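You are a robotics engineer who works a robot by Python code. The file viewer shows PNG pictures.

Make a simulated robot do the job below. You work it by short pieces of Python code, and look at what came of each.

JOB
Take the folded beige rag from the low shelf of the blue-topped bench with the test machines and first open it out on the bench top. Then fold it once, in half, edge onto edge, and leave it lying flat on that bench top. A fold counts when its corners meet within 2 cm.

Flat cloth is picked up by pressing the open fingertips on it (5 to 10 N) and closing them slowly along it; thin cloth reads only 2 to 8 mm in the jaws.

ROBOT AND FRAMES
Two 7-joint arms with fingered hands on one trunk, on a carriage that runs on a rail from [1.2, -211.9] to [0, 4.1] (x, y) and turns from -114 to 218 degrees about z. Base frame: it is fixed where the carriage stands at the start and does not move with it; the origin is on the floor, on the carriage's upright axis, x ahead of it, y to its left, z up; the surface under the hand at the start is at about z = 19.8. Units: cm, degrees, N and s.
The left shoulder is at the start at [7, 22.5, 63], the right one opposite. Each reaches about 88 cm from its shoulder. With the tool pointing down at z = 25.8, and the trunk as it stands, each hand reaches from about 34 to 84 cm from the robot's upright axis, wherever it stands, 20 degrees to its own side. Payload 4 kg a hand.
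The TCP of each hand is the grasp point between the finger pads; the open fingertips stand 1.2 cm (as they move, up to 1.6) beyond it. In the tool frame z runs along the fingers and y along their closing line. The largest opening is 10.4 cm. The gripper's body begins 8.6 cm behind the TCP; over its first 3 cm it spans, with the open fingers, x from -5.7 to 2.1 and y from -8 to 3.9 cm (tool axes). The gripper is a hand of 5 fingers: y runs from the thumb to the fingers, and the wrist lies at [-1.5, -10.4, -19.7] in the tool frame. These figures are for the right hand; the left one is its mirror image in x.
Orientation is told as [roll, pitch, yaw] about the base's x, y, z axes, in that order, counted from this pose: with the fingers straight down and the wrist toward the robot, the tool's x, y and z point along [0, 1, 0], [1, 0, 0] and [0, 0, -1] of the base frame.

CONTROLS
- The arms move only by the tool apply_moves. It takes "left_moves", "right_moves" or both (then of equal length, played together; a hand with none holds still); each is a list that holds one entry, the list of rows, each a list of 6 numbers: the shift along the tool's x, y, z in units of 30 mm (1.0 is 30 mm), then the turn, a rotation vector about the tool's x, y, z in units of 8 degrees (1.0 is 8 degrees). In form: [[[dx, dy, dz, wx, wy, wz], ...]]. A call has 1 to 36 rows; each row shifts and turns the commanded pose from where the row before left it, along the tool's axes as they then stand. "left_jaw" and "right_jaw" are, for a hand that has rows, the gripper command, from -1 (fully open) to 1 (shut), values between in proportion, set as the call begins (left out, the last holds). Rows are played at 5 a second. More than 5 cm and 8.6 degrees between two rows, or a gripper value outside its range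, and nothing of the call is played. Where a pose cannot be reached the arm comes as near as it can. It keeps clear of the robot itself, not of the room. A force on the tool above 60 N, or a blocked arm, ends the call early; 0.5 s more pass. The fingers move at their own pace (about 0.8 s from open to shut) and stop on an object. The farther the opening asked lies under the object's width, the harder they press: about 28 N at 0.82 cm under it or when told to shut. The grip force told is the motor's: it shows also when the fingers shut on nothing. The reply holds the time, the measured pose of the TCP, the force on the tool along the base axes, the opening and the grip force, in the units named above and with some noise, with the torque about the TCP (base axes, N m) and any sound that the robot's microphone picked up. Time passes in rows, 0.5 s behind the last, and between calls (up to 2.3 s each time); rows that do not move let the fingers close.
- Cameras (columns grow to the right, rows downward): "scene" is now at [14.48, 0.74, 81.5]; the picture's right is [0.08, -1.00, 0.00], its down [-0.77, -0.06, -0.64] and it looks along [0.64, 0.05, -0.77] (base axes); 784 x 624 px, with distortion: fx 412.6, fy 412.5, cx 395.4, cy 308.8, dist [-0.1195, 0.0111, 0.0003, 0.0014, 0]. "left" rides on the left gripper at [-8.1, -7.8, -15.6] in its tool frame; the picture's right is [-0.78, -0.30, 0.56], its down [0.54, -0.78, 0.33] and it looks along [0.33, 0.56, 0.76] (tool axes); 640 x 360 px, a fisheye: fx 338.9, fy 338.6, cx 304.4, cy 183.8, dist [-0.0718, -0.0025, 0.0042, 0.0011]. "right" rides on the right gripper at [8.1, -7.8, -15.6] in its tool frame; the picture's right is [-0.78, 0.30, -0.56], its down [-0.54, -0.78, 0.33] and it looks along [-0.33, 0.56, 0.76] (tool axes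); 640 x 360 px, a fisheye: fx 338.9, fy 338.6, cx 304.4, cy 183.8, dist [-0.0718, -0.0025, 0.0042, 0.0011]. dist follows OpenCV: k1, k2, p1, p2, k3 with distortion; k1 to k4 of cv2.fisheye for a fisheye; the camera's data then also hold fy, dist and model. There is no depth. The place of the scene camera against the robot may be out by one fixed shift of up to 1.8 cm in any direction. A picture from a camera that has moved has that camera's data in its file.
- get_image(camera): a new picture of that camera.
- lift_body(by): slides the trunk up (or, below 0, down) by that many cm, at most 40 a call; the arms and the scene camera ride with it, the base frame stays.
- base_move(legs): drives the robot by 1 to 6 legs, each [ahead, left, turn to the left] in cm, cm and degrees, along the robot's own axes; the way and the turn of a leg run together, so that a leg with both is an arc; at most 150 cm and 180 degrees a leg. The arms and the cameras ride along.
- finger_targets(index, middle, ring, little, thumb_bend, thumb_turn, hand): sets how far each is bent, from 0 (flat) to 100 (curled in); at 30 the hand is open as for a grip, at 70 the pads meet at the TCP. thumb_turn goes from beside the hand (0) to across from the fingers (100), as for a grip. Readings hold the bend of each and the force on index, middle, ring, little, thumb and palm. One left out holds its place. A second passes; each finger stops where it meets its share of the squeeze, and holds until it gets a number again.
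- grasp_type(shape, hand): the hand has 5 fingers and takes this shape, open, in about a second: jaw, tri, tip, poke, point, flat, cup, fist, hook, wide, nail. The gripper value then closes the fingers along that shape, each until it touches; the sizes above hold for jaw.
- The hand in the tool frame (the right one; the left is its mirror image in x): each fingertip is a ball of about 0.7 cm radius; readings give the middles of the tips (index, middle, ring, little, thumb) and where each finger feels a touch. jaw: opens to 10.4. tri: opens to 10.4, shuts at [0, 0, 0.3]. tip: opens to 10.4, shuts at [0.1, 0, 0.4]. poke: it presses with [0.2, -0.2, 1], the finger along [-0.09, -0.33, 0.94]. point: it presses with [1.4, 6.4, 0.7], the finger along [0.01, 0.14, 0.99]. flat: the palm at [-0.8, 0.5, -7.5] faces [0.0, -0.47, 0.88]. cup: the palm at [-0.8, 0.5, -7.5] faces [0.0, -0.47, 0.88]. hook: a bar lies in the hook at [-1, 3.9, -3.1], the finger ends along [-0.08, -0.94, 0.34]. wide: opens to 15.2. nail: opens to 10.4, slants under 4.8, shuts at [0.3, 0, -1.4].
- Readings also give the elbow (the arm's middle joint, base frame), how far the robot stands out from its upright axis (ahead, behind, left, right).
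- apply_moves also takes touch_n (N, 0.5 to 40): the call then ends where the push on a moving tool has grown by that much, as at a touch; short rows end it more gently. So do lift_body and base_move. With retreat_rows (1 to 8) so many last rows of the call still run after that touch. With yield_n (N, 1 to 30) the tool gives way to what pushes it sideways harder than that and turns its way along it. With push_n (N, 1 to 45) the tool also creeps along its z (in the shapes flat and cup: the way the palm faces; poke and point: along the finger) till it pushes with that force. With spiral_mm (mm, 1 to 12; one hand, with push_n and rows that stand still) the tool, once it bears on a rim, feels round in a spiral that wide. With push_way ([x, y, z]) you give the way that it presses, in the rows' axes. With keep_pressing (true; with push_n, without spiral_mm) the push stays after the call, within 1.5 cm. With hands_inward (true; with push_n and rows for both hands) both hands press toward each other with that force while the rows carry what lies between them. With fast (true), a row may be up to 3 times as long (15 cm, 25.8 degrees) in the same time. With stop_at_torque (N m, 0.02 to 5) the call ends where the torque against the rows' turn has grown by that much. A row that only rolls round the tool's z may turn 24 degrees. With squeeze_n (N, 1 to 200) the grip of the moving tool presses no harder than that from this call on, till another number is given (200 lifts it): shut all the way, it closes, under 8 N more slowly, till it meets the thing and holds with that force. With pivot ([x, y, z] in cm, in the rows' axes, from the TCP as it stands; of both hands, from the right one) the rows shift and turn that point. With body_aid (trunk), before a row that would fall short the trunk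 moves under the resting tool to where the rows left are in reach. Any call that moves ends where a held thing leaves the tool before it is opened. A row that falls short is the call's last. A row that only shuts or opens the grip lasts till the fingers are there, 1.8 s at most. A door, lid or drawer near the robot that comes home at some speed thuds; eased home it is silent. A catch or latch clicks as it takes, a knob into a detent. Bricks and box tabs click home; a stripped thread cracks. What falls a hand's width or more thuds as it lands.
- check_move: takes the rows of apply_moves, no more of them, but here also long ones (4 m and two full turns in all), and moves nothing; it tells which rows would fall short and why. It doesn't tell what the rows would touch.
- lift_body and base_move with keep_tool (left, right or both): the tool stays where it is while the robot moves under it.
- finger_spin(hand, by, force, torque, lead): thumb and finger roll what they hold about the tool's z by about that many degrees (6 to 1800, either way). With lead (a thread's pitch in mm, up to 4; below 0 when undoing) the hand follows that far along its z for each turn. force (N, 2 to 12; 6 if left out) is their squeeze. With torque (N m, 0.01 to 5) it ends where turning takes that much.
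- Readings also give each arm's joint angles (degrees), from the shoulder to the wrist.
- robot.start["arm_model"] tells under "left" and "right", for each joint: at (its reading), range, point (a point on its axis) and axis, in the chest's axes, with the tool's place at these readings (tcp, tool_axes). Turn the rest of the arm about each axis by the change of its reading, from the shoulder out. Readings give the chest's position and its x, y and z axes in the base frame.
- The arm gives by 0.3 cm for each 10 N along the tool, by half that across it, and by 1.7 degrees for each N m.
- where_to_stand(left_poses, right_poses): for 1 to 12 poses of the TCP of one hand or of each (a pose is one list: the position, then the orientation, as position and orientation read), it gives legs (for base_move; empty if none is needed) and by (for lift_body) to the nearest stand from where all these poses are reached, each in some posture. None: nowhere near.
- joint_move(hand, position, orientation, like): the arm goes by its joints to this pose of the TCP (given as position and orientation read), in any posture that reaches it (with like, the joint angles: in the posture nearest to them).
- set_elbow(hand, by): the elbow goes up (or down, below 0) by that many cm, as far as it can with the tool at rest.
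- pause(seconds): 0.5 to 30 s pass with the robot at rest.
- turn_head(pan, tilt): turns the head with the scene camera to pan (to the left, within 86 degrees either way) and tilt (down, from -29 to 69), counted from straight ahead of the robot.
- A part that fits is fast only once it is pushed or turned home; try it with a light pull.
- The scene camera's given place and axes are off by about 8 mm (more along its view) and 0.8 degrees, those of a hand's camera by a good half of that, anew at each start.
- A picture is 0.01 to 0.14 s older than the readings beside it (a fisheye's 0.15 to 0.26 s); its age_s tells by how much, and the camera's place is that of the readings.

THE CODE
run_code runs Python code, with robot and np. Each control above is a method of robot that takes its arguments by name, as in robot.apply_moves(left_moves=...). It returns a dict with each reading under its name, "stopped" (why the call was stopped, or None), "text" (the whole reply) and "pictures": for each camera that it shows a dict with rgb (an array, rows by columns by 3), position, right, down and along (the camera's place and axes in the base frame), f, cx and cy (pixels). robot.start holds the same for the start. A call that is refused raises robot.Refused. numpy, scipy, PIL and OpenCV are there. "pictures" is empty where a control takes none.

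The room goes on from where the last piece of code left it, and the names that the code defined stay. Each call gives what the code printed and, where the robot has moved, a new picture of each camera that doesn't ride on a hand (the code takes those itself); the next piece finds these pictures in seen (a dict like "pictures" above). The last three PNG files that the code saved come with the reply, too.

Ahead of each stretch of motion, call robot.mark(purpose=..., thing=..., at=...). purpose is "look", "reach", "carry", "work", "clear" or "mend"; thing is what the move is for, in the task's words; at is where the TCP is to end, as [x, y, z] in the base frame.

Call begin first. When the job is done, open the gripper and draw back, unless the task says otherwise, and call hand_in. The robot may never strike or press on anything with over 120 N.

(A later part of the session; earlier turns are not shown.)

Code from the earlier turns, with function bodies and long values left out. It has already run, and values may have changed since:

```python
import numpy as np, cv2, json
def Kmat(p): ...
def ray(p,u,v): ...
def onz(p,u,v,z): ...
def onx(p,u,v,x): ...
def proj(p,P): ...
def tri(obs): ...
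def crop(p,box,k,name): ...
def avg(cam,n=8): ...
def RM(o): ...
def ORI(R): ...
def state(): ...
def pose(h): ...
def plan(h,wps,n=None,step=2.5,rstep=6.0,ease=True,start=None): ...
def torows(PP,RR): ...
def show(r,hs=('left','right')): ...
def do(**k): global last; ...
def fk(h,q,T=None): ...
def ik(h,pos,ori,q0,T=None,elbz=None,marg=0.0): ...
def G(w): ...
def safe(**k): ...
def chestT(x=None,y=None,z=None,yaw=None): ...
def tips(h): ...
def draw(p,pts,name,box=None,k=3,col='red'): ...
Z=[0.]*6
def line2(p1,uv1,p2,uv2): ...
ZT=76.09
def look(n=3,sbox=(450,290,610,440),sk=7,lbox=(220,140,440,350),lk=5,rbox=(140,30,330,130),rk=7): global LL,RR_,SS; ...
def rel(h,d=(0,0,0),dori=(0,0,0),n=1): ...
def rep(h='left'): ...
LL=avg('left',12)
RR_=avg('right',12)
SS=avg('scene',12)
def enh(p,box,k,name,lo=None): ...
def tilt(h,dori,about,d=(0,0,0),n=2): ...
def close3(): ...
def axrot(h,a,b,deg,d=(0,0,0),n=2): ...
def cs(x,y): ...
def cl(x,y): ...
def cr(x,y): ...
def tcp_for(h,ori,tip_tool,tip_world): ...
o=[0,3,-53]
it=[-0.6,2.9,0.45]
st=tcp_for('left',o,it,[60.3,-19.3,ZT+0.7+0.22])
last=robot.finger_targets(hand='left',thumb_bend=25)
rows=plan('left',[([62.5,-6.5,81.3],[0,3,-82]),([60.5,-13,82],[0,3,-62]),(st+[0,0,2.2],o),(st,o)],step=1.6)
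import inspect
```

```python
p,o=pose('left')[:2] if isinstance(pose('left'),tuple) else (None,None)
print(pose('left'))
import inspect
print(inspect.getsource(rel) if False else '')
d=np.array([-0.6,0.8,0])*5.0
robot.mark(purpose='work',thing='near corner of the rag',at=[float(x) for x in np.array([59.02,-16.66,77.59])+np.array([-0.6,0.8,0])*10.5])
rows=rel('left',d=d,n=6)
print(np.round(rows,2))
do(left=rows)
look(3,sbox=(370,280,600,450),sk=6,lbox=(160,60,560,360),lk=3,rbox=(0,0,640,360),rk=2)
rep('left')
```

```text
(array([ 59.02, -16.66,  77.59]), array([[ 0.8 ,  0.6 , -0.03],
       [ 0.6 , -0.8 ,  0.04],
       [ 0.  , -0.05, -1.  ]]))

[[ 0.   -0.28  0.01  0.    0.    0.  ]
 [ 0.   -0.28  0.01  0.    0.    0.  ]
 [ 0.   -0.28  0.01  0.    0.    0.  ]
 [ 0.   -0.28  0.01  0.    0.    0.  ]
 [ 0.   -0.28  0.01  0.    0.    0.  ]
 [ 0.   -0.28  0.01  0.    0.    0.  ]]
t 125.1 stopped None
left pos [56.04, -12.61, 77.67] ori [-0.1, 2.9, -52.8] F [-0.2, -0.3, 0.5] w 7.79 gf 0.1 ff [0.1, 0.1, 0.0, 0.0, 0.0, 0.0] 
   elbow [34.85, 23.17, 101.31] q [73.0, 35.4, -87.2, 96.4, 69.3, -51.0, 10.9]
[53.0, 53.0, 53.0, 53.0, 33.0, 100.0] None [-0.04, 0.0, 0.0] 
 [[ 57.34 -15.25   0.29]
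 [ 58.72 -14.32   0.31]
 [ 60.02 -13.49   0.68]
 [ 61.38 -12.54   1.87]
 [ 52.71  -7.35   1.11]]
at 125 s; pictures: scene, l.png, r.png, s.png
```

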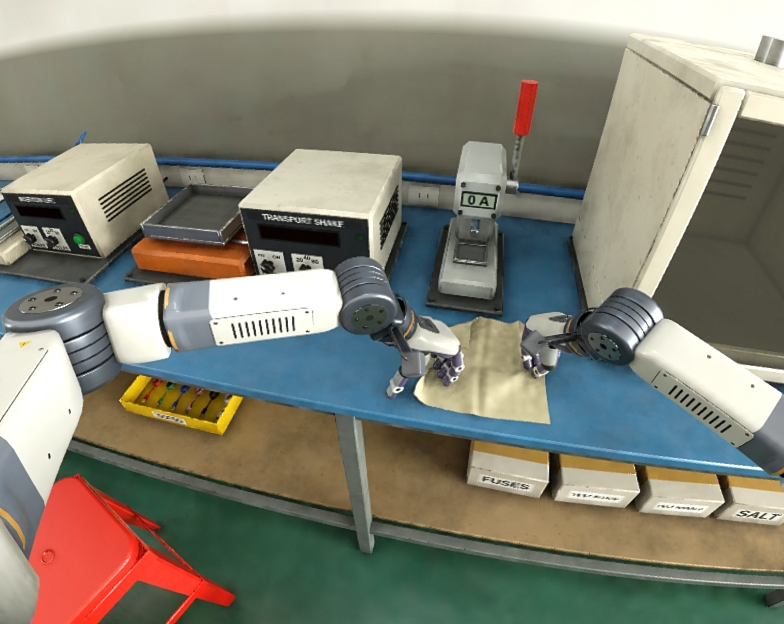

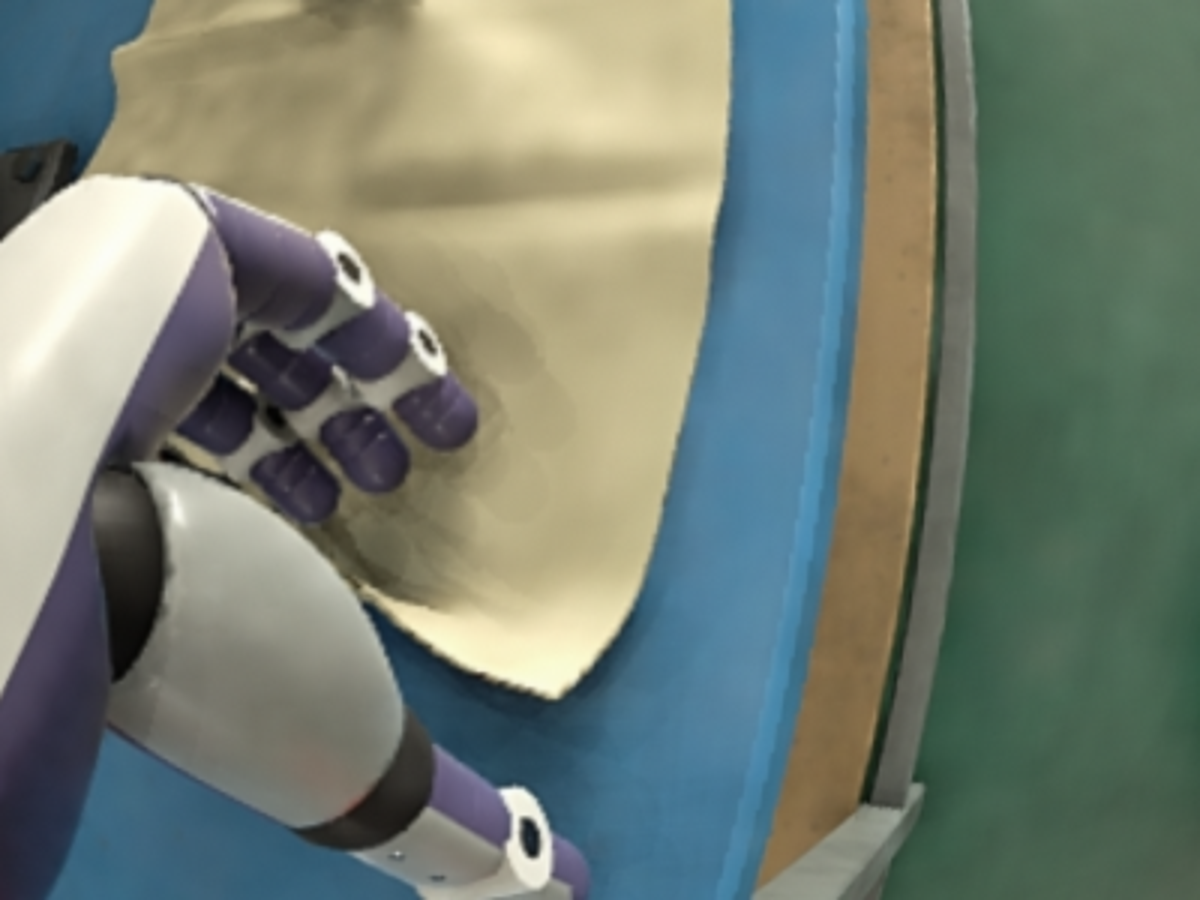

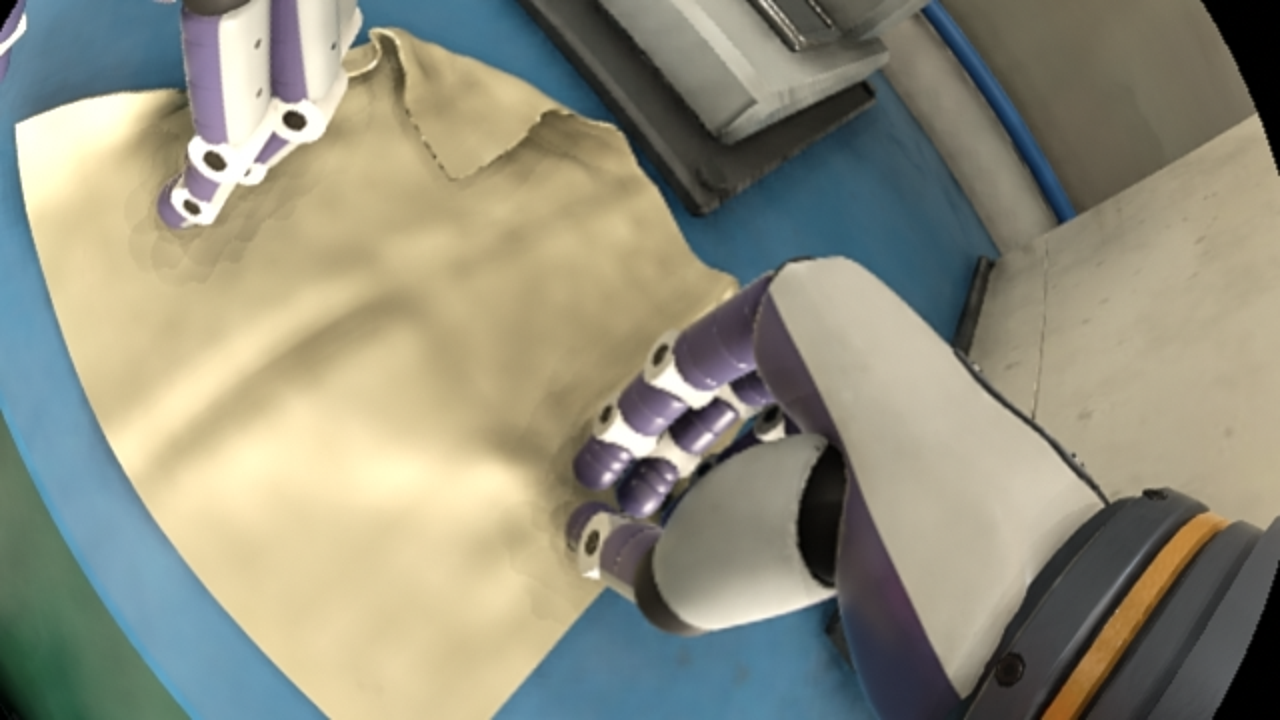

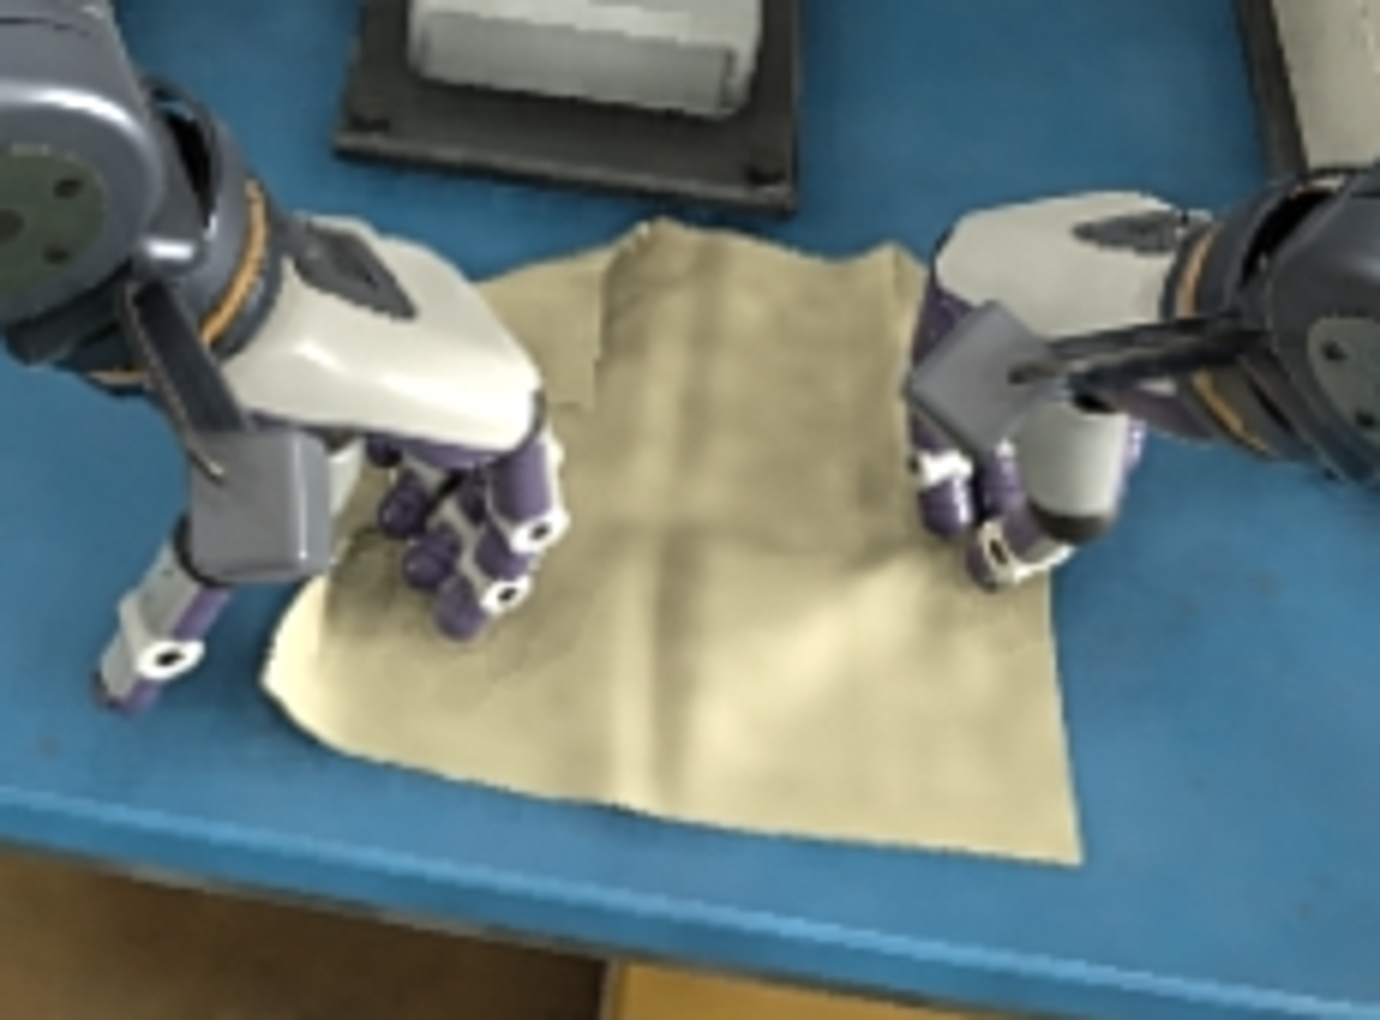

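```python
look(6,sbox=(410,310,500,410),sk=11,lbox=(220,160,400,310),lk=6,rbox=(60,0,330,130),rk=5)
print(RR_['position'],LL['position'],SS['position'])
```

```text
[ 52.51 -24.93  92.61] [ 45.49 -12.06  93.55] [ 15.27 -15.61 129.62]
at 125 s; pictures: l.png, r.png, s.png
```

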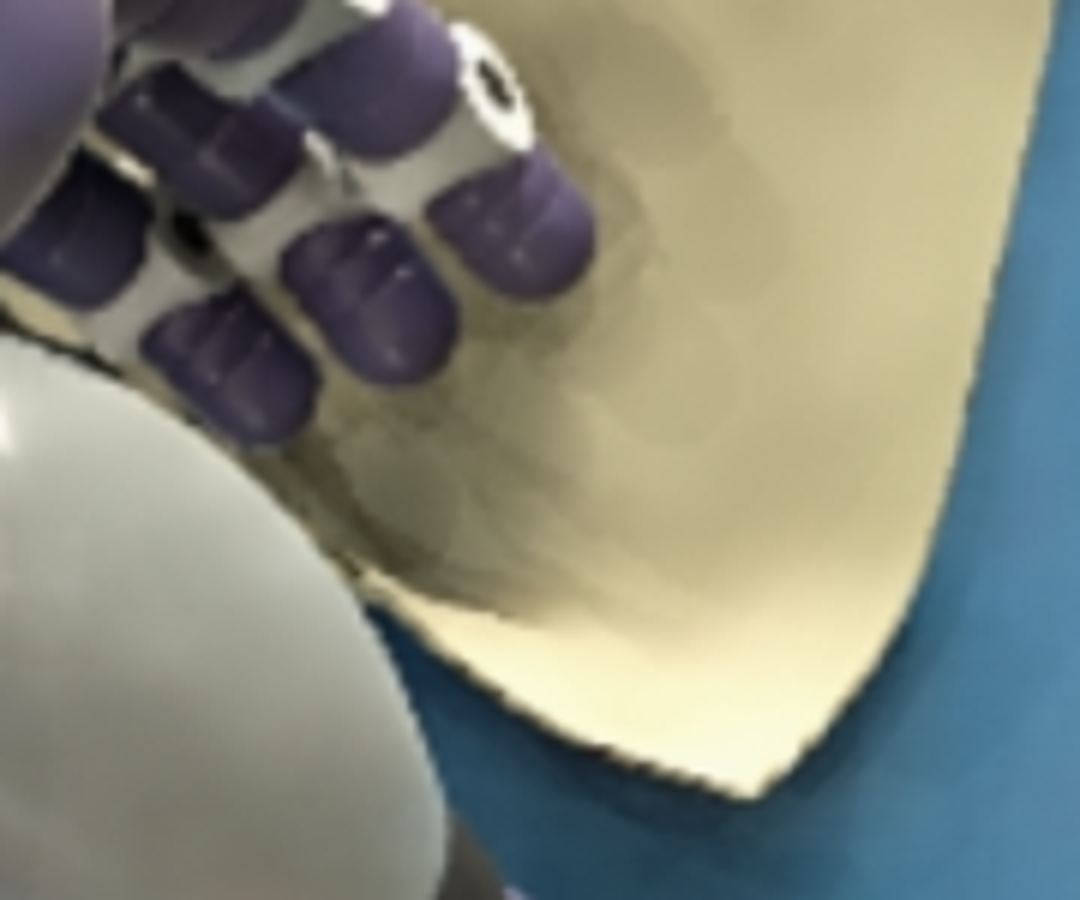

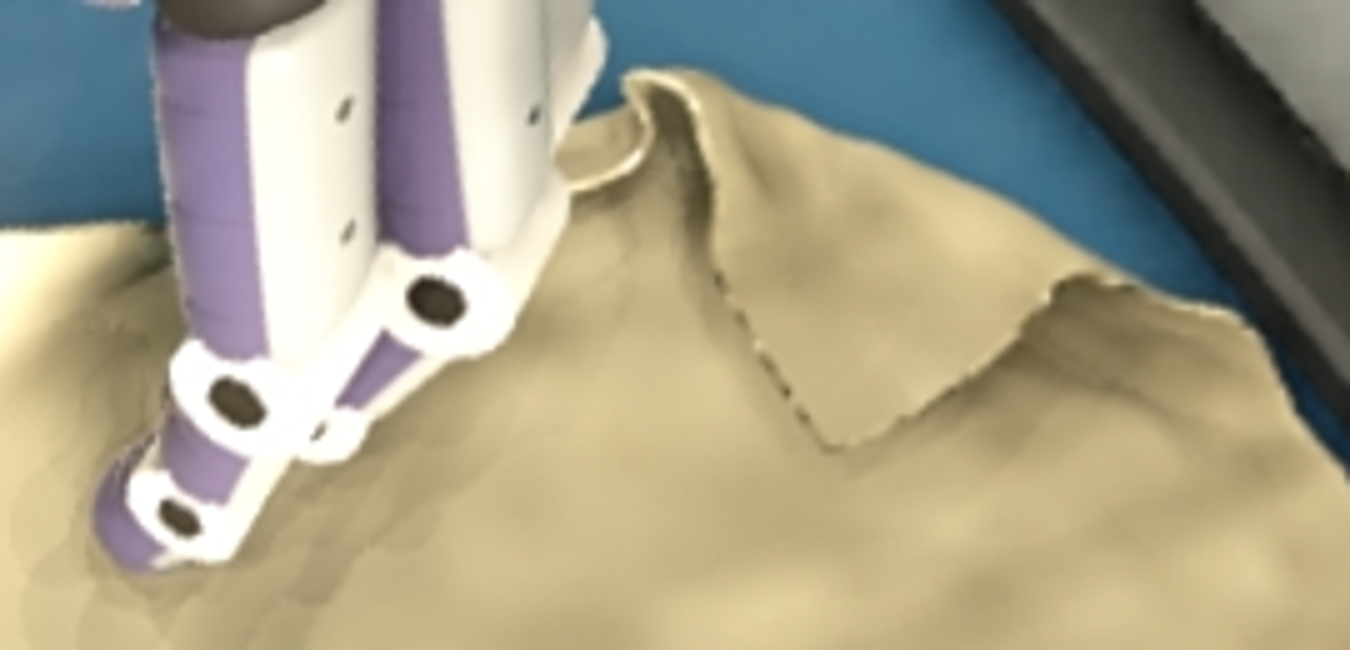

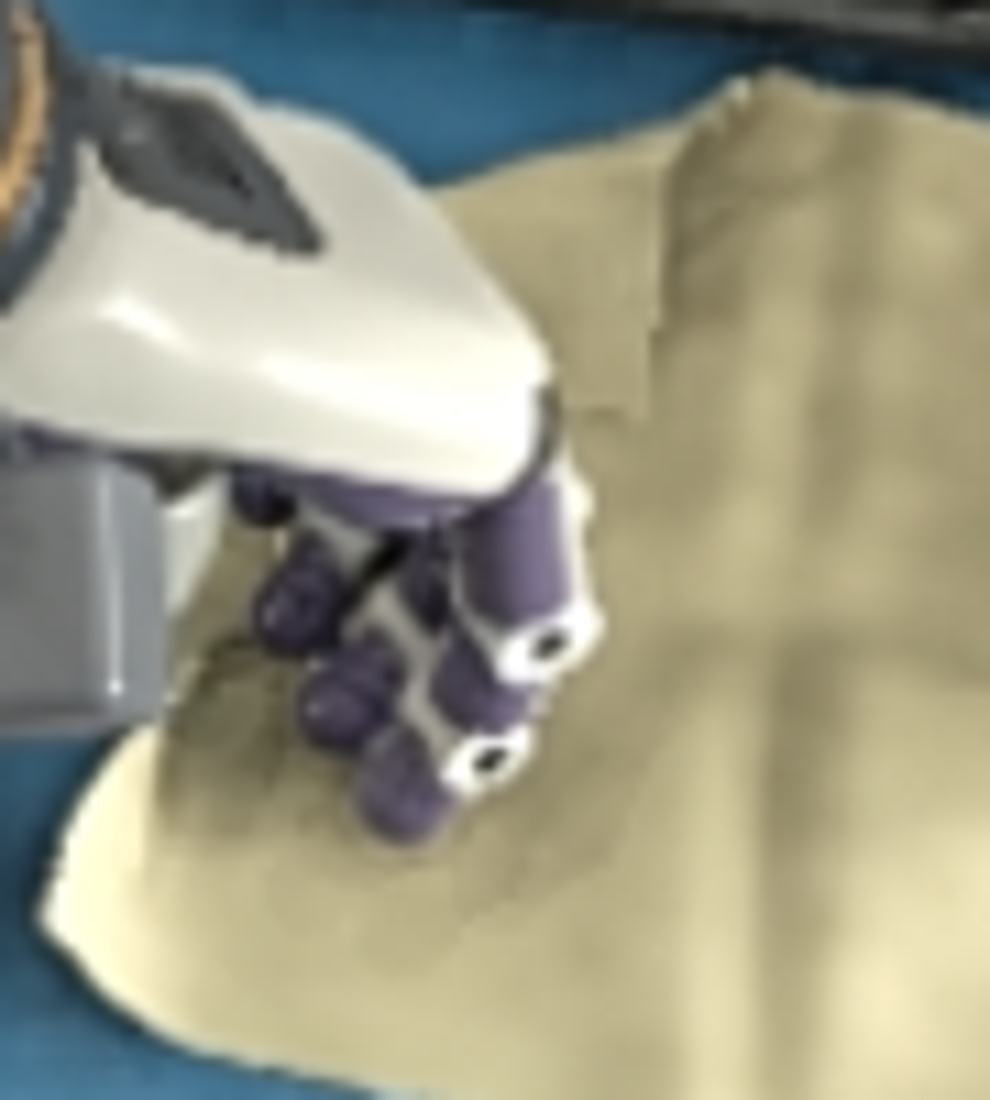

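```python
def L(u,v,box=(220,160),k=6): return (box[0]+u/k-0.5,box[1]+v/k-0.5)
def R_(u,v,box=(60,0),k=5): return (box[0]+u/k-0.5,box[1]+v/k-0.5)
def S_(u,v,box=(410,310),k=11): return (box[0]+u/k-0.5,box[1]+v/k-0.5)
print('corner',tri([(LL,*L(750,798)),(RR_,17/2,125/2),(SS,*S_(42,915))]))
for z in (0.5,1,1.5,2):
    print(z,'twist L',np.round(onz(LL,*L(360,580),ZT+z),1),'S',np.round(onz(SS,*S_(165,700),ZT+z),1),'kink top R',np.round(onz(RR_,*R_(660,80),ZT+z),1),'hem edge R',np.round(onz(RR_,*R_(600,182),ZT+z),1),np.round(onz(RR_,*R_(645,135),ZT+z),1),'flap edge',np.round(onz(RR_,*R_(712,190),ZT+z),1),np.round(onz(RR_,*R_(715,270),ZT+z),1))
print('flap tip',tri([(RR_,*R_(835,447)),(SS,*S_(645,415))]))
print('flap far loop',tri([(RR_,*R_(1075,278)),(SS,*S_(680,145))]))
print('far peak',tri([(RR_,*R_(1240,318)),(SS,*S_(770,70))]))
print(onz(RR_,*R_(600,115),ZT+0.3))
```

```text
corner (array([ 53.51, -10.46,  77.22]), [0.21, 0.04, 0.19])
0.5 twist L [ 58.6 -11.7  76.6] S [ 58.4 -11.4  76.6] kink top R [ 67.4 -11.9  76.6] hem edge R [ 65.4 -13.5  76.6] [ 66.5 -12.9  76.6] flap edge [ 66.9 -14.2  76.6] [ 66.1 -15.5  76.6]
1 twist L [ 58.2 -11.8  77.1] S [ 58.  -11.4  77.1] kink top R [ 66.9 -12.3  77.1] hem edge R [ 65.  -13.9  77.1] [ 66.1 -13.3  77.1] flap edge [ 66.4 -14.5  77.1] [ 65.7 -15.8  77.1]
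1.5 twist L [ 57.8 -11.8  77.6] S [ 57.6 -11.4  77.6] kink top R [ 66.4 -12.7  77.6] hem edge R [ 64.6 -14.2  77.6] [ 65.6 -13.6  77.6] flap edge [ 66.  -14.9  77.6] [ 65.2 -16.1  77.6]
2 twist L [ 57.4 -11.8  78.1] S [ 57.2 -11.5  78.1] kink top R [ 66.  -13.1  78.1] hem edge R [ 64.2 -14.6  78.1] [ 65.2 -14.   78.1] flap edge [ 65.5 -15.2  78.1] [ 64.8 -16.4  78.1]
flap tip (array([ 67.5 , -18.  ,  74.71]), [0.03, 0.03])
flap far loop (array([ 70.97, -17.94,  77.41]), [0.12, 0.12])
far peak (array([ 73.76, -19.38,  77.05]), [0.05, 0.05])
[ 66.22 -12.12  76.39]
at 125 s; pictures: none, as the robot has not moved
```

```python
P,R=pose('left')
T=tips('left'); print(np.round(T,2))
Tt=(np.array(T)-P)@R   # tips in tool frame
print(np.round(Tt,2))
def tipsfor(ori,tcp,Tt=Tt): return np.array(tcp)+Tt@RM(ori).T
for ori in ([0,3,-52.8],[-8,3,-68],[8,3,-68]):
    print(ori,np.round(tipsfor(ori,[0,0,0]),2).tolist())
```

```text
[[ 57.34 -15.25  77.08]
 [ 58.72 -14.32  77.1 ]
 [ 60.02 -13.49  77.47]
 [ 61.38 -12.54  78.66]
 [ 52.71  -7.35  77.9 ]]
[[-0.56  2.91  0.44]
 [ 1.1   3.01  0.42]
 [ 2.64  3.11  0.04]
 [ 4.29  3.12 -1.16]
 [ 0.53 -6.21  0.08]]
[0, 3, -52.8] [[1.3, -2.63, -0.59], [2.68, -1.71, -0.58], [3.98, -0.88, -0.2], [5.34, 0.06, 1.0], [-3.33, 5.26, 0.25]]
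[-8, 3, -68] [[0.51, -2.91, -0.51], [2.07, -2.37, -0.73], [3.57, -1.88, -0.57], [5.27, -1.26, 0.39], [-1.85, 5.95, 0.17]]
[8, 3, -68] [[0.62, -2.85, -0.67], [2.19, -2.34, -0.42], [3.6, -1.91, 0.16], [4.99, -1.44, 1.58], [-1.83, 5.95, 0.32]]
at 125 s; pictures: none, as the robot has not moved
```

```python
mid=Tt[1]
def wp(ori,xy,h,tt=None):
    tt=mid if tt is None else tt
    return (np.array([xy[0],xy[1],ZT+0.7+h])-RM(ori)@tt,ori)
W=[wp([-9,3,-62],(58.6,-13.6),0.2),wp([-11,3,-70],(59.2,-12.6),0.18),wp([-11,3,-72],(60.8,-11.7),0.18),wp([-11,3,-72],(62.6,-10.9),0.18)]
for w in W: print(np.round(w[0],2),np.round(tipsfor(w[1],w[0])-[0,0,ZT+0.7],2).tolist())
rows=plan('left',W,n=14)
robot.mark(purpose='work',thing='folded-over edge of the rag',at=[float(x) for x in W[-1][0]])
safe(left=rows)
look(4,sbox=(390,290,560,440),sk=7,lbox=(160,60,560,360),lk=3,rbox=(0,0,400,220),rk=3)
rep('left')
```

```text
[ 56.3  -11.45  77.73] [[57.11, -14.29, 0.44], [58.6, -13.6, 0.2], [60.05, -12.95, 0.33], [61.68, -12.15, 1.25], [53.84, -5.73, 1.11]]
[ 57.24 -10.15  77.75] [[57.64, -13.08, 0.48], [59.2, -12.6, 0.18], [60.72, -12.16, 0.25], [62.48, -11.58, 1.12], [55.59, -4.14, 1.1]]
[58.93 -9.18 77.75] [[59.22, -12.12, 0.48], [60.8, -11.7, 0.18], [62.34, -11.31, 0.25], [64.11, -10.79, 1.12], [57.49, -3.12, 1.1]]
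[60.73 -8.38 77.75] [[61.02, -11.32, 0.48], [62.6, -10.9, 0.18], [64.14, -10.51, 0.25], [65.91, -9.99, 1.12], [59.29, -2.32, 1.1]]
t 128.4 stopped None
left pos [60.83, -8.36, 77.57] ori [-11.0, 3.1, -71.9] F [-0.5, 0.5, 0.6] w 7.79 gf 0.0 ff [0.1, 0.0, 0.0, 0.0, 0.0, 0.1] 
   elbow [36.23, 19.47, 100.3] q [71.1, 29.0, -78.6, 66.7, 103.7, -64.4, -39.4]
[53.0, 53.0, 53.0, 53.0, 33.0, 100.0] None [0.0, -0.02, 0.0] 
 [[ 61.12 -11.3    0.3 ]
 [ 62.7  -10.87  -0.  ]
 [ 64.24 -10.48   0.07]
 [ 66.02  -9.96   0.93]
 [ 59.38  -2.3    0.94]]
at 128 s; pictures: scene, l.png, r.png, s.png
```

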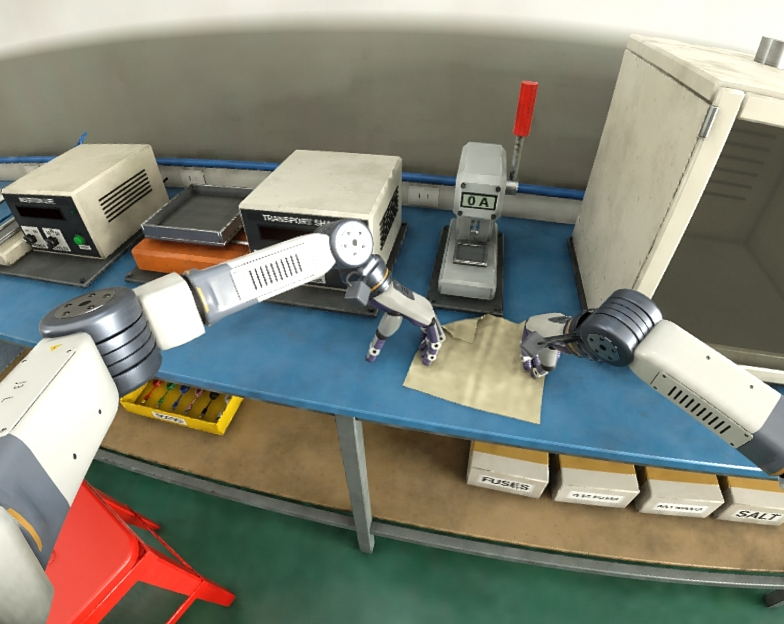

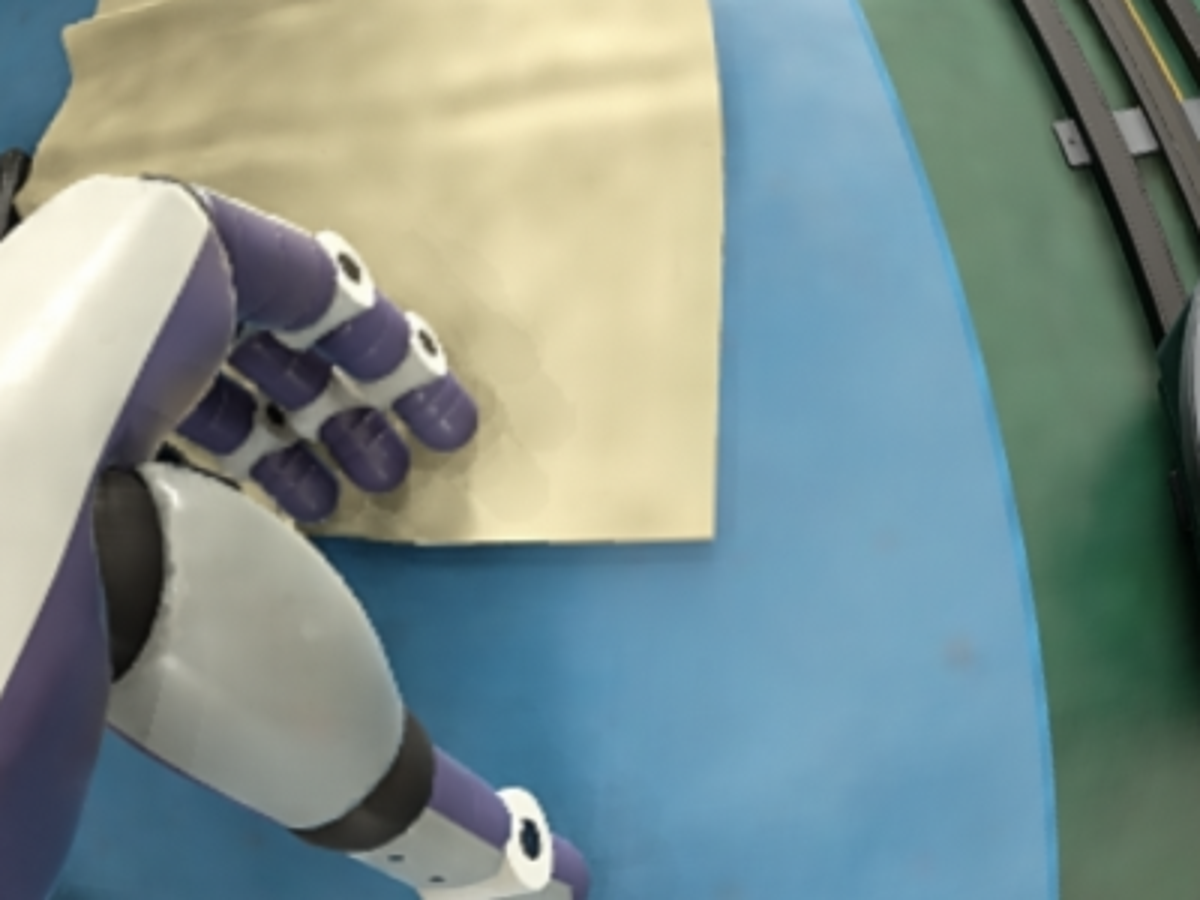

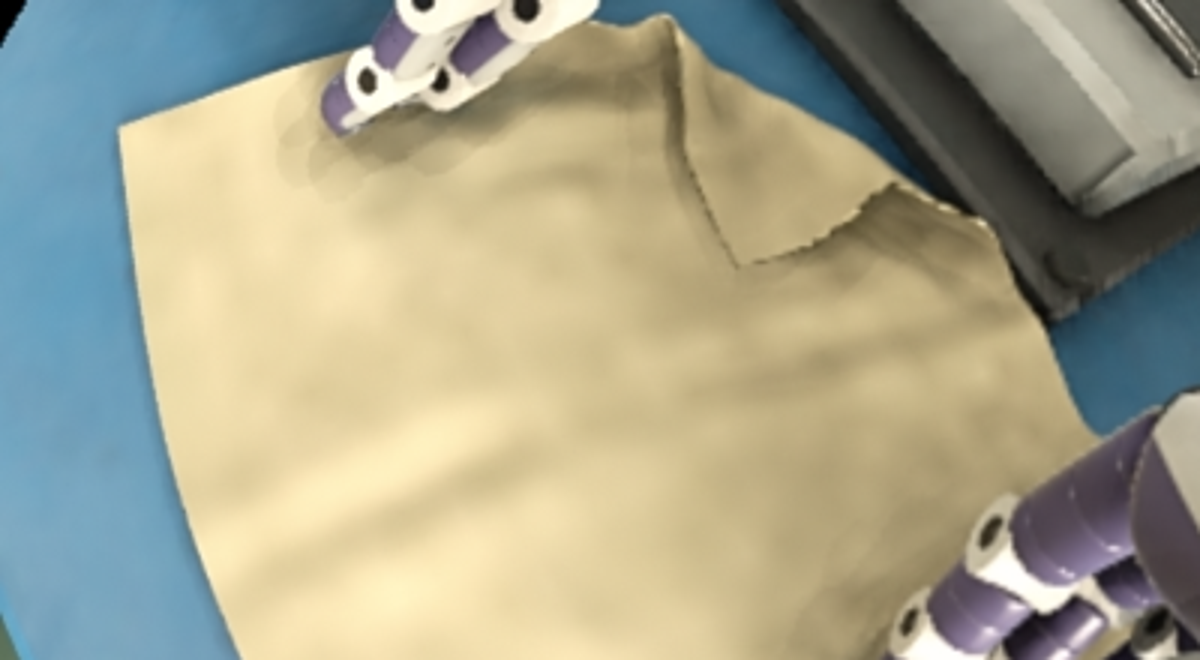

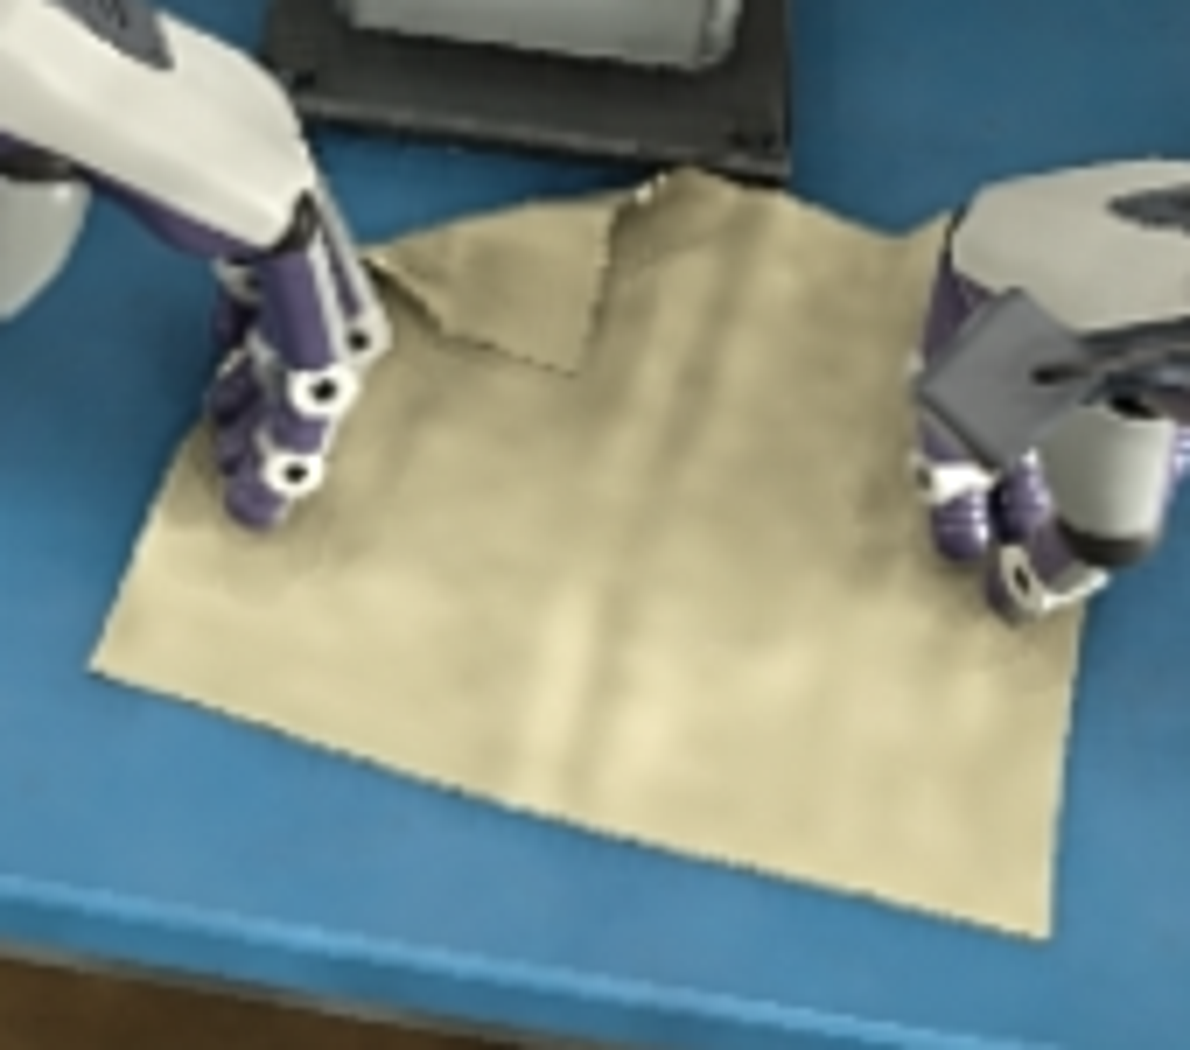

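```python
Sx=lambda u,v:S_(u,v,(390,290),7)
Lx=lambda u,v:L(u,v,(160,60),3)
Rx=lambda u,v:R_(u,v,(0,0),3)
z=ZT+0.15
print('NL',np.round(onz(SS,*Sx(90,668),z),2),np.round(onz(LL,*Lx(714,541),z),2),np.round(onz(RR_,*Rx(119,127),z),2))
print('NR',np.round(onz(SS,*Sx(1049,939),z),2))
print('flap tip',np.round(onz(SS,*Sx(577,375),z+.15),2),np.round(onz(RR_,*Rx(738,266),z+.15),2))
print('kink',tri([(SS,*Sx(368,258)),(RR_,*Rx(668,15))]))
print('far loop',tri([(SS,*Sx(620,203)),(RR_,*Rx(895,184))]))
print('far peak',tri([(SS,*Sx(690,167)),(RR_,*Rx(990,222))]))
for u,v in [(790,192),(900,238),(950,212)]: print(np.round(onz(SS,*Sx(u,v),z),2))
print('plate',np.round(onz(SS,*Sx(785,183),ZT),2),np.round(onz(RR_,*Rx(1050,322),ZT),2),np.round(onz(SS,*Sx(300,115),ZT),2))
look(5,sbox=(430,300,530,360),sk=12,lbox=(160,60,560,360),lk=2,rbox=(180,0,380,130),rk=6)
```

```text
NL [55.68 -8.21 76.24] [55.75 -8.4  76.24] [56.12 -9.11 76.24]
NR [ 52.61 -29.89  76.24]
flap tip [ 67.18 -18.53  76.39] [ 67.49 -19.13  76.39]
kink (array([ 68.62, -12.89,  78.24]), [0.15, 0.15])
far loop (array([ 72.45, -19.1 ,  77.56]), [0.07, 0.07])
far peak (array([ 74.67, -20.97,  77.41]), [0.12, 0.12])
[ 75.4  -23.77  76.24]
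[ 74.17 -26.75  76.24]
[ 75.5  -28.12  76.24]
plate [ 75.9  -23.65  76.09] [ 76.14 -24.08  76.09] [ 75.91 -10.18  76.09]
at 128 s; pictures: l.png, r.png, s.png
```

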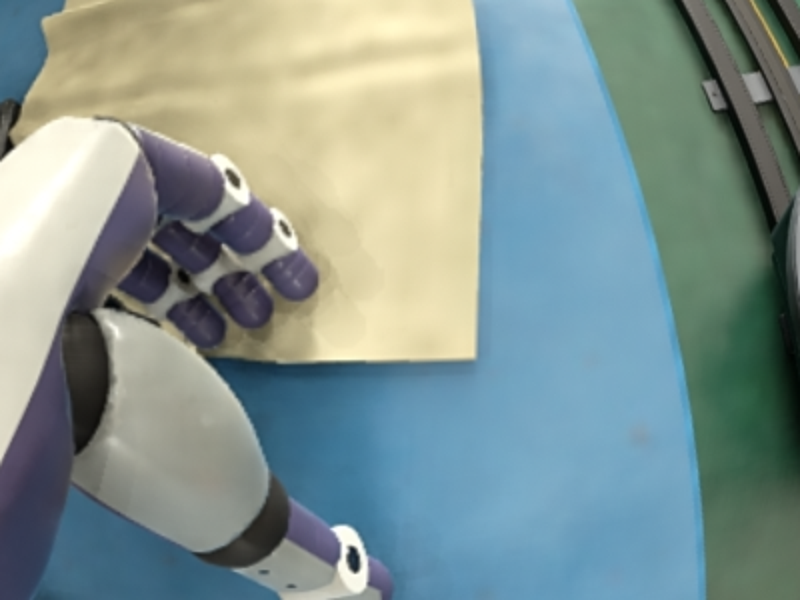

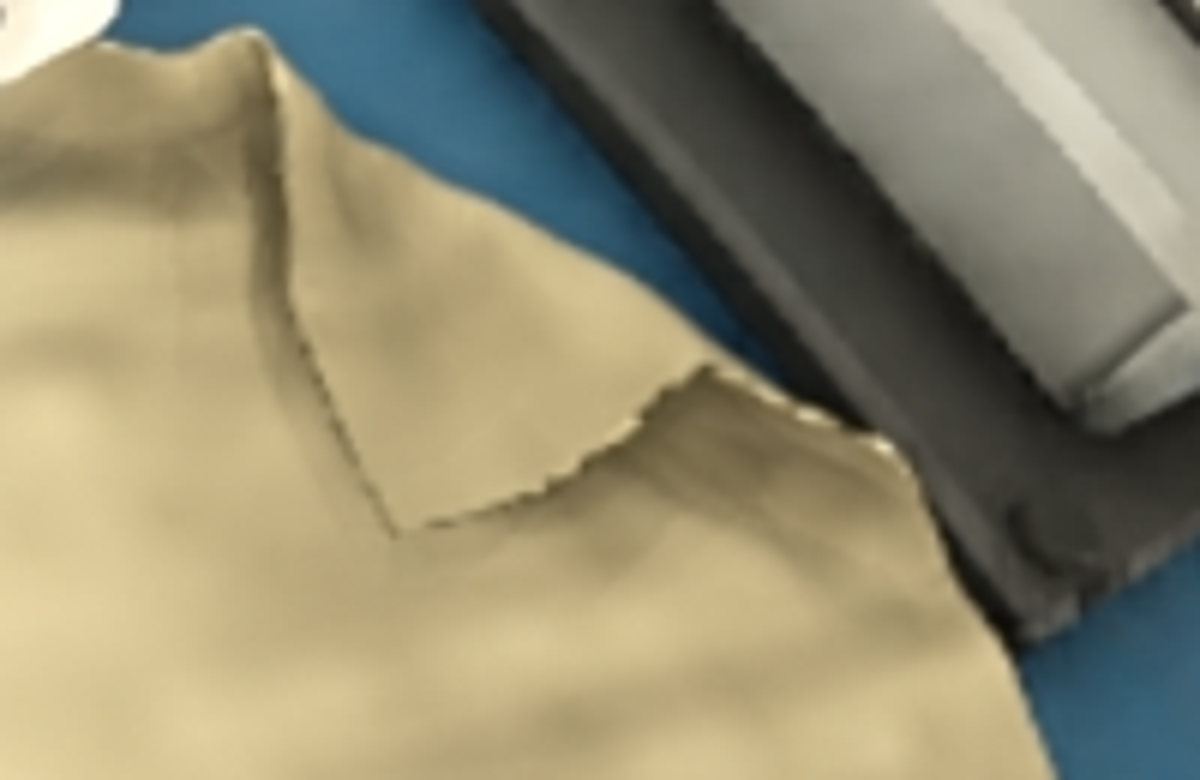

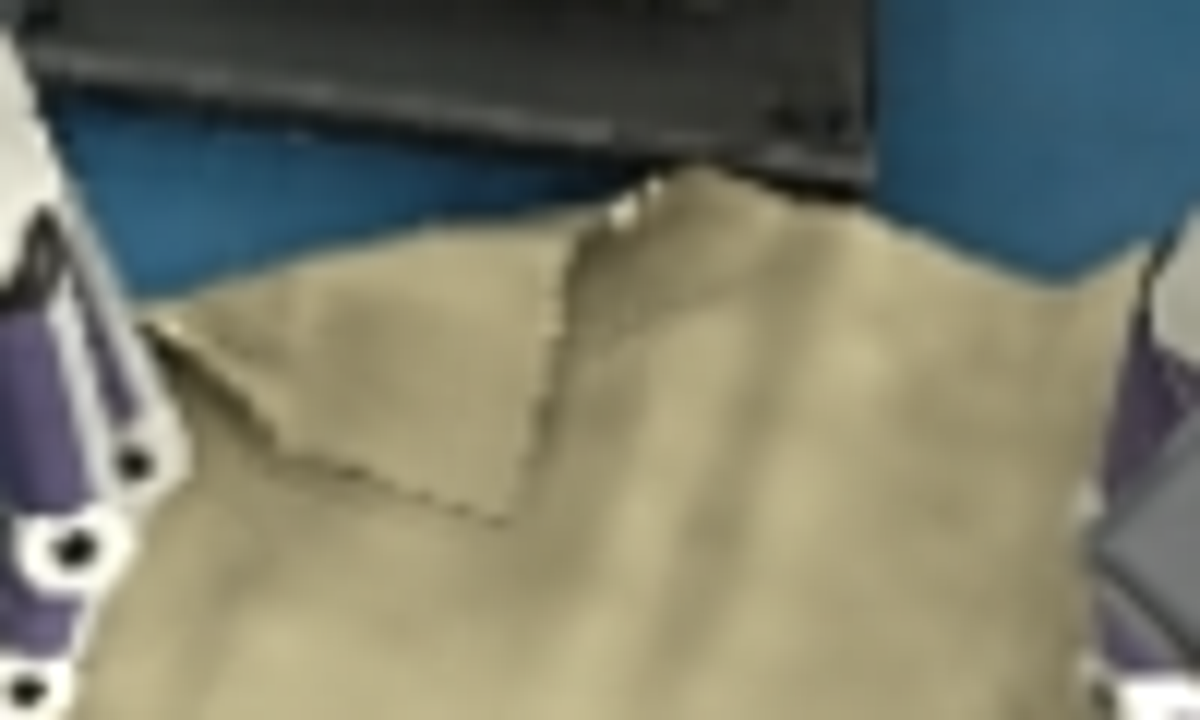

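```python
from PIL import Image
im=SS['rgb'].astype(float)
for u in (400,430,460,490,520,550,580):
    col=im[:,u-2:u+3].mean(1)
    s=[]
    for v in range(405,465):
        P_=onz(SS,u,v,ZT)
        if 46.5<P_[0]<51.8: s.append('%.1f:%d/%d'%(P_[0],col[v,0],col[v,2]))
    print(u,round(P_[1],1),' '.join(s))
im=LL['rgb'].astype(float)
for v in (120,200,280,340):
    row=im[v-1:v+2].mean(0); s=[]
    for u in range(430,560):
        P_=onz(LL,u,v,ZT)
        if 49.2<P_[0]<50.9: s.append('%.2f:%d/%d'%(P_[0],row[u,0],row[u,2])); yy=P_[1]
    print(v,round(yy,1),' '.join(s))
```

```text
400 -10.6 51.7:82/172 51.5:81/172 51.3:80/172 51.2:80/172 51.0:80/172 50.8:80/172 50.6:80/172 50.5:80/172 50.3:79/172 50.1:78/170 49.9:84/178 49.8:93/189 49.6:88/186 49.4:70/167 49.2:55/150 49.1:53/145 48.9:55/146 48.7:58/145 48.5:65/138 48.4:75/123 48.2:85/104 48.0:90/88 47.9:77/58 47.7:66/34 47.5:69/31 47.4:71/30 47.2:71/30 47.0:71/30 46.9:70/30 46.7:68/28 46.6:68/29
430 -14.6 51.8:83/169 51.6:82/169 51.4:82/170 51.2:82/171 51.0:81/173 50.9:81/174 50.7:81/174 50.5:80/174 50.3:80/174 50.2:80/174 50.0:87/182 49.8:99/196 49.6:99/199 49.5:83/184 49.3:67/164 49.1:60/153 49.0:62/153 48.8:63/151 48.6:68/146 48.4:73/127 48.3:67/89 48.1:79/77 47.9:75/57 47.8:61/32 47.6:65/30 47.5:65/29 47.3:65/29 47.1:64/29 47.0:63/27 46.8:64/28 46.6:64/28
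460 -18.7 51.8:86/172 51.6:86/172 51.4:86/173 51.2:86/173 51.1:87/173 50.9:86/173 50.7:85/172 50.5:85/172 50.4:84/171 50.2:83/171 50.0:87/176 49.8:96/189 49.7:95/192 49.5:80/176 49.3:63/155 49.2:55/141 49.0:56/140 48.8:57/139 48.7:62/135 48.5:66/119 48.3:62/85 48.2:70/70 48.0:68/55 47.8:47/25 47.7:49/22 47.5:52/22 47.3:52/23 47.2:52/22 47.0:52/22 46.9:53/23 46.7:54/23 46.5:55/24
490 -22.9 51.8:84/174 51.6:84/174 51.4:84/173 51.2:83/172 51.1:85/172 50.9:85/172 50.7:85/171 50.5:84/171 50.4:81/170 50.2:79/167 50.0:86/175 49.9:100/191 49.7:96/188 49.5:81/170 49.3:60/144 49.2:52/133 49.0:54/133 48.8:55/133 48.7:59/128 48.5:67/115 48.3:74/93 48.2:86/74 48.0:111/67 47.9:138/65 47.7:143/53 47.5:145/50 47.4:145/48 47.2:147/48 47.0:148/49 46.9:150/49 46.7:151/52 46.6:150/57
520 -27.0 51.8:74/169 51.6:74/168 51.4:74/168 51.2:74/168 51.0:74/169 50.9:74/169 50.7:74/168 50.5:74/168 50.4:74/167 50.2:73/167 50.0:80/175 49.8:102/200 49.7:94/195 49.5:81/180 49.3:55/151 49.2:57/150 49.0:57/150 48.8:59/148 48.7:66/142 48.5:66/115 48.3:63/76 48.2:76/54 48.0:130/73 47.8:160/75 47.7:165/66 47.5:164/62 47.4:164/61 47.2:164/62 47.0:164/62 46.9:164/63 46.7:164/64 46.6:163/64
550 -31.3 51.7:76/164 51.5:76/165 51.4:76/165 51.2:76/164 51.0:76/164 50.8:75/162 50.7:74/161 50.5:73/160 50.3:72/160 50.1:72/160 50.0:94/184 49.8:95/188 49.6:88/181 49.5:64/155 49.3:55/142 49.1:56/142 49.0:58/143 48.8:63/141 48.6:69/131 48.5:64/98 48.3:68/75 48.1:74/64 48.0:51/31 47.8:38/14 47.7:38/13 47.5:38/12 47.3:45/16 47.2:50/20 47.0:47/17 46.8:46/17 46.7:44/15 46.5:43/14
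580 -35.6 51.6:75/160 51.5:74/160 51.3:72/159 51.1:72/157 50.9:71/156 50.8:72/155 50.6:73/155 50.4:73/153 50.2:72/152 50.1:89/173 49.9:107/197 49.7:102/197 49.6:83/176 49.4:57/144 49.2:53/135 49.1:55/135 48.9:56/133 48.7:62/127 48.6:68/111 48.4:74/87 48.2:87/67 48.1:125/69 47.9:150/65 47.8:156/57 47.6:157/54 47.4:157/53 47.3:159/56 47.1:161/58 46.9:164/61
120 -15.2 50.88:131/201 50.81:130/202 50.74:131/202 50.67:130/201 50.61:130/201 50.54:130/200 50.47:129/200 50.40:129/200 50.34:129/200 50.27:129/200 50.20:129/200 50.13:129/201 50.06:126/202 49.99:121/204 49.93:104/197 49.86:100/194 49.79:105/184 49.72:104/155 49.65:106/131 49.58:110/120 49.51:113/117 49.44:112/116 49.37:113/117 49.30:113/117 49.24:113/116
200 -9.6 50.84:123/196 50.78:123/197 50.71:123/197 50.65:123/196 50.59:123/197 50.53:123/196 50.47:124/196 50.40:124/197 50.34:123/196 50.28:123/196 50.22:122/196 50.15:121/195 50.09:120/196 50.03:117/197 49.97:108/196 49.90:97/194 49.84:91/191 49.78:94/183 49.71:96/158 49.65:97/130 49.59:101/116 49.52:103/112 49.46:103/111 49.39:102/111 49.33:101/110 49.27:100/108 49.20:100/108
280 -4.8 50.88:116/190 50.82:116/191 50.76:115/192 50.70:116/193 50.64:116/194 50.58:116/194 50.52:116/194 50.46:115/194 50.40:115/194 50.34:115/194 50.28:115/194 50.22:115/194 50.16:115/195 50.10:114/195 50.03:114/196 49.97:110/198 49.91:101/198 49.85:92/196 49.79:89/193 49.73:91/178 49.67:74/132 49.61:67/98 49.54:71/90 49.48:72/87 49.42:72/87 49.36:71/87 49.30:72/88 49.23:70/85
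340 -1.3 50.87:110/188 50.81:111/188 50.75:112/189 50.69:112/190 50.63:112/191 50.57:113/192 50.51:113/192 50.45:113/192 50.39:114/192 50.33:115/193 50.27:115/193 50.21:116/194 50.15:115/193 50.09:115/193 50.03:115/194 49.97:112/195 49.91:102/192 49.85:90/187 49.78:89/187 49.72:96/179 49.66:92/145 49.60:85/109 49.54:89/98 49.47:92/96 49.41:91/95 49.35:91/94 49.29:90/94 49.22:91/94
at 128 s; pictures: none, as the robot has not moved
```

```python
Pl,Rl=pose('left'); Pr,Rr=pose('right')
oriL=[-11,3,-64]
midw=np.array(tips('left'))[1]
tl=midw+np.array([-4.4,0.0,0])-RM(oriL)@mid
rl=plan('left',[(tl,oriL)],n=8)
rr=rel('right',d=(-1.8,0,0),n=8)
rl=[Z,Z]+list(rl); rr=[Z,Z]+list(rr)
robot.mark(purpose='work',thing='beige rag (slide it square, off the press plate)',at=[float(x) for x in tl])
do(left=rl,right=rr,push_n=3)
look(4,sbox=(390,290,560,440),sk=7,lbox=(160,60,560,360),lk=2,rbox=(0,0,400,220),rk=3)
rep('left'); rep('right')
```

```text
t 130.9 stopped None
left pos [56.2, -8.68, 77.57] ori [-10.7, 2.9, -64.2] F [-0.2, 0.3, 0.8] w 7.79 gf 0.4 ff [0.0, 0.4, 0.1, 0.0, 0.1, 0.0] 
   elbow [33.75, 24.03, 100.19] q [69.3, 37.7, -80.3, 85.3, 95.9, -56.4, -21.2]
[53.0, 53.0, 53.0, 53.0, 33.0, 100.0] None [-0.04, -0.04, -0.01] 
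 [[ 56.89 -11.56   0.3 ]
 [ 58.4  -10.92   0.01]
 [ 59.87 -10.33   0.09]
 [ 61.55  -9.57   0.97]
 [ 53.95  -2.87   0.92]]
t 130.9 stopped None
right pos [61.27, -29.16, 77.2] ori [-0.1, -0.7, 23.9] F [1.2, 0.0, 3.0] w 0.92 gf 0.6 ff [0.1, 0.0, 0.0, 0.1, 0.0, 0.0] 
   elbow [31.33, -59.44, 95.67] q [58.4, 37.4, -68.6, 96.1, 45.2, -60.9, 34.1]
[68.0, 68.0, 70.0, 71.0, 66.0, 100.0] None [0.02, 0.01, 0.01] 
 [[ 61.92 -28.28  -0.01]
 [ 62.6  -29.78   0.06]
 [ 62.87 -31.36   0.45]
 [ 63.66 -32.82   1.6 ]
 [ 60.33 -29.52   0.25]]
at 131 s; pictures: scene, l.png, r.png, s.png
```

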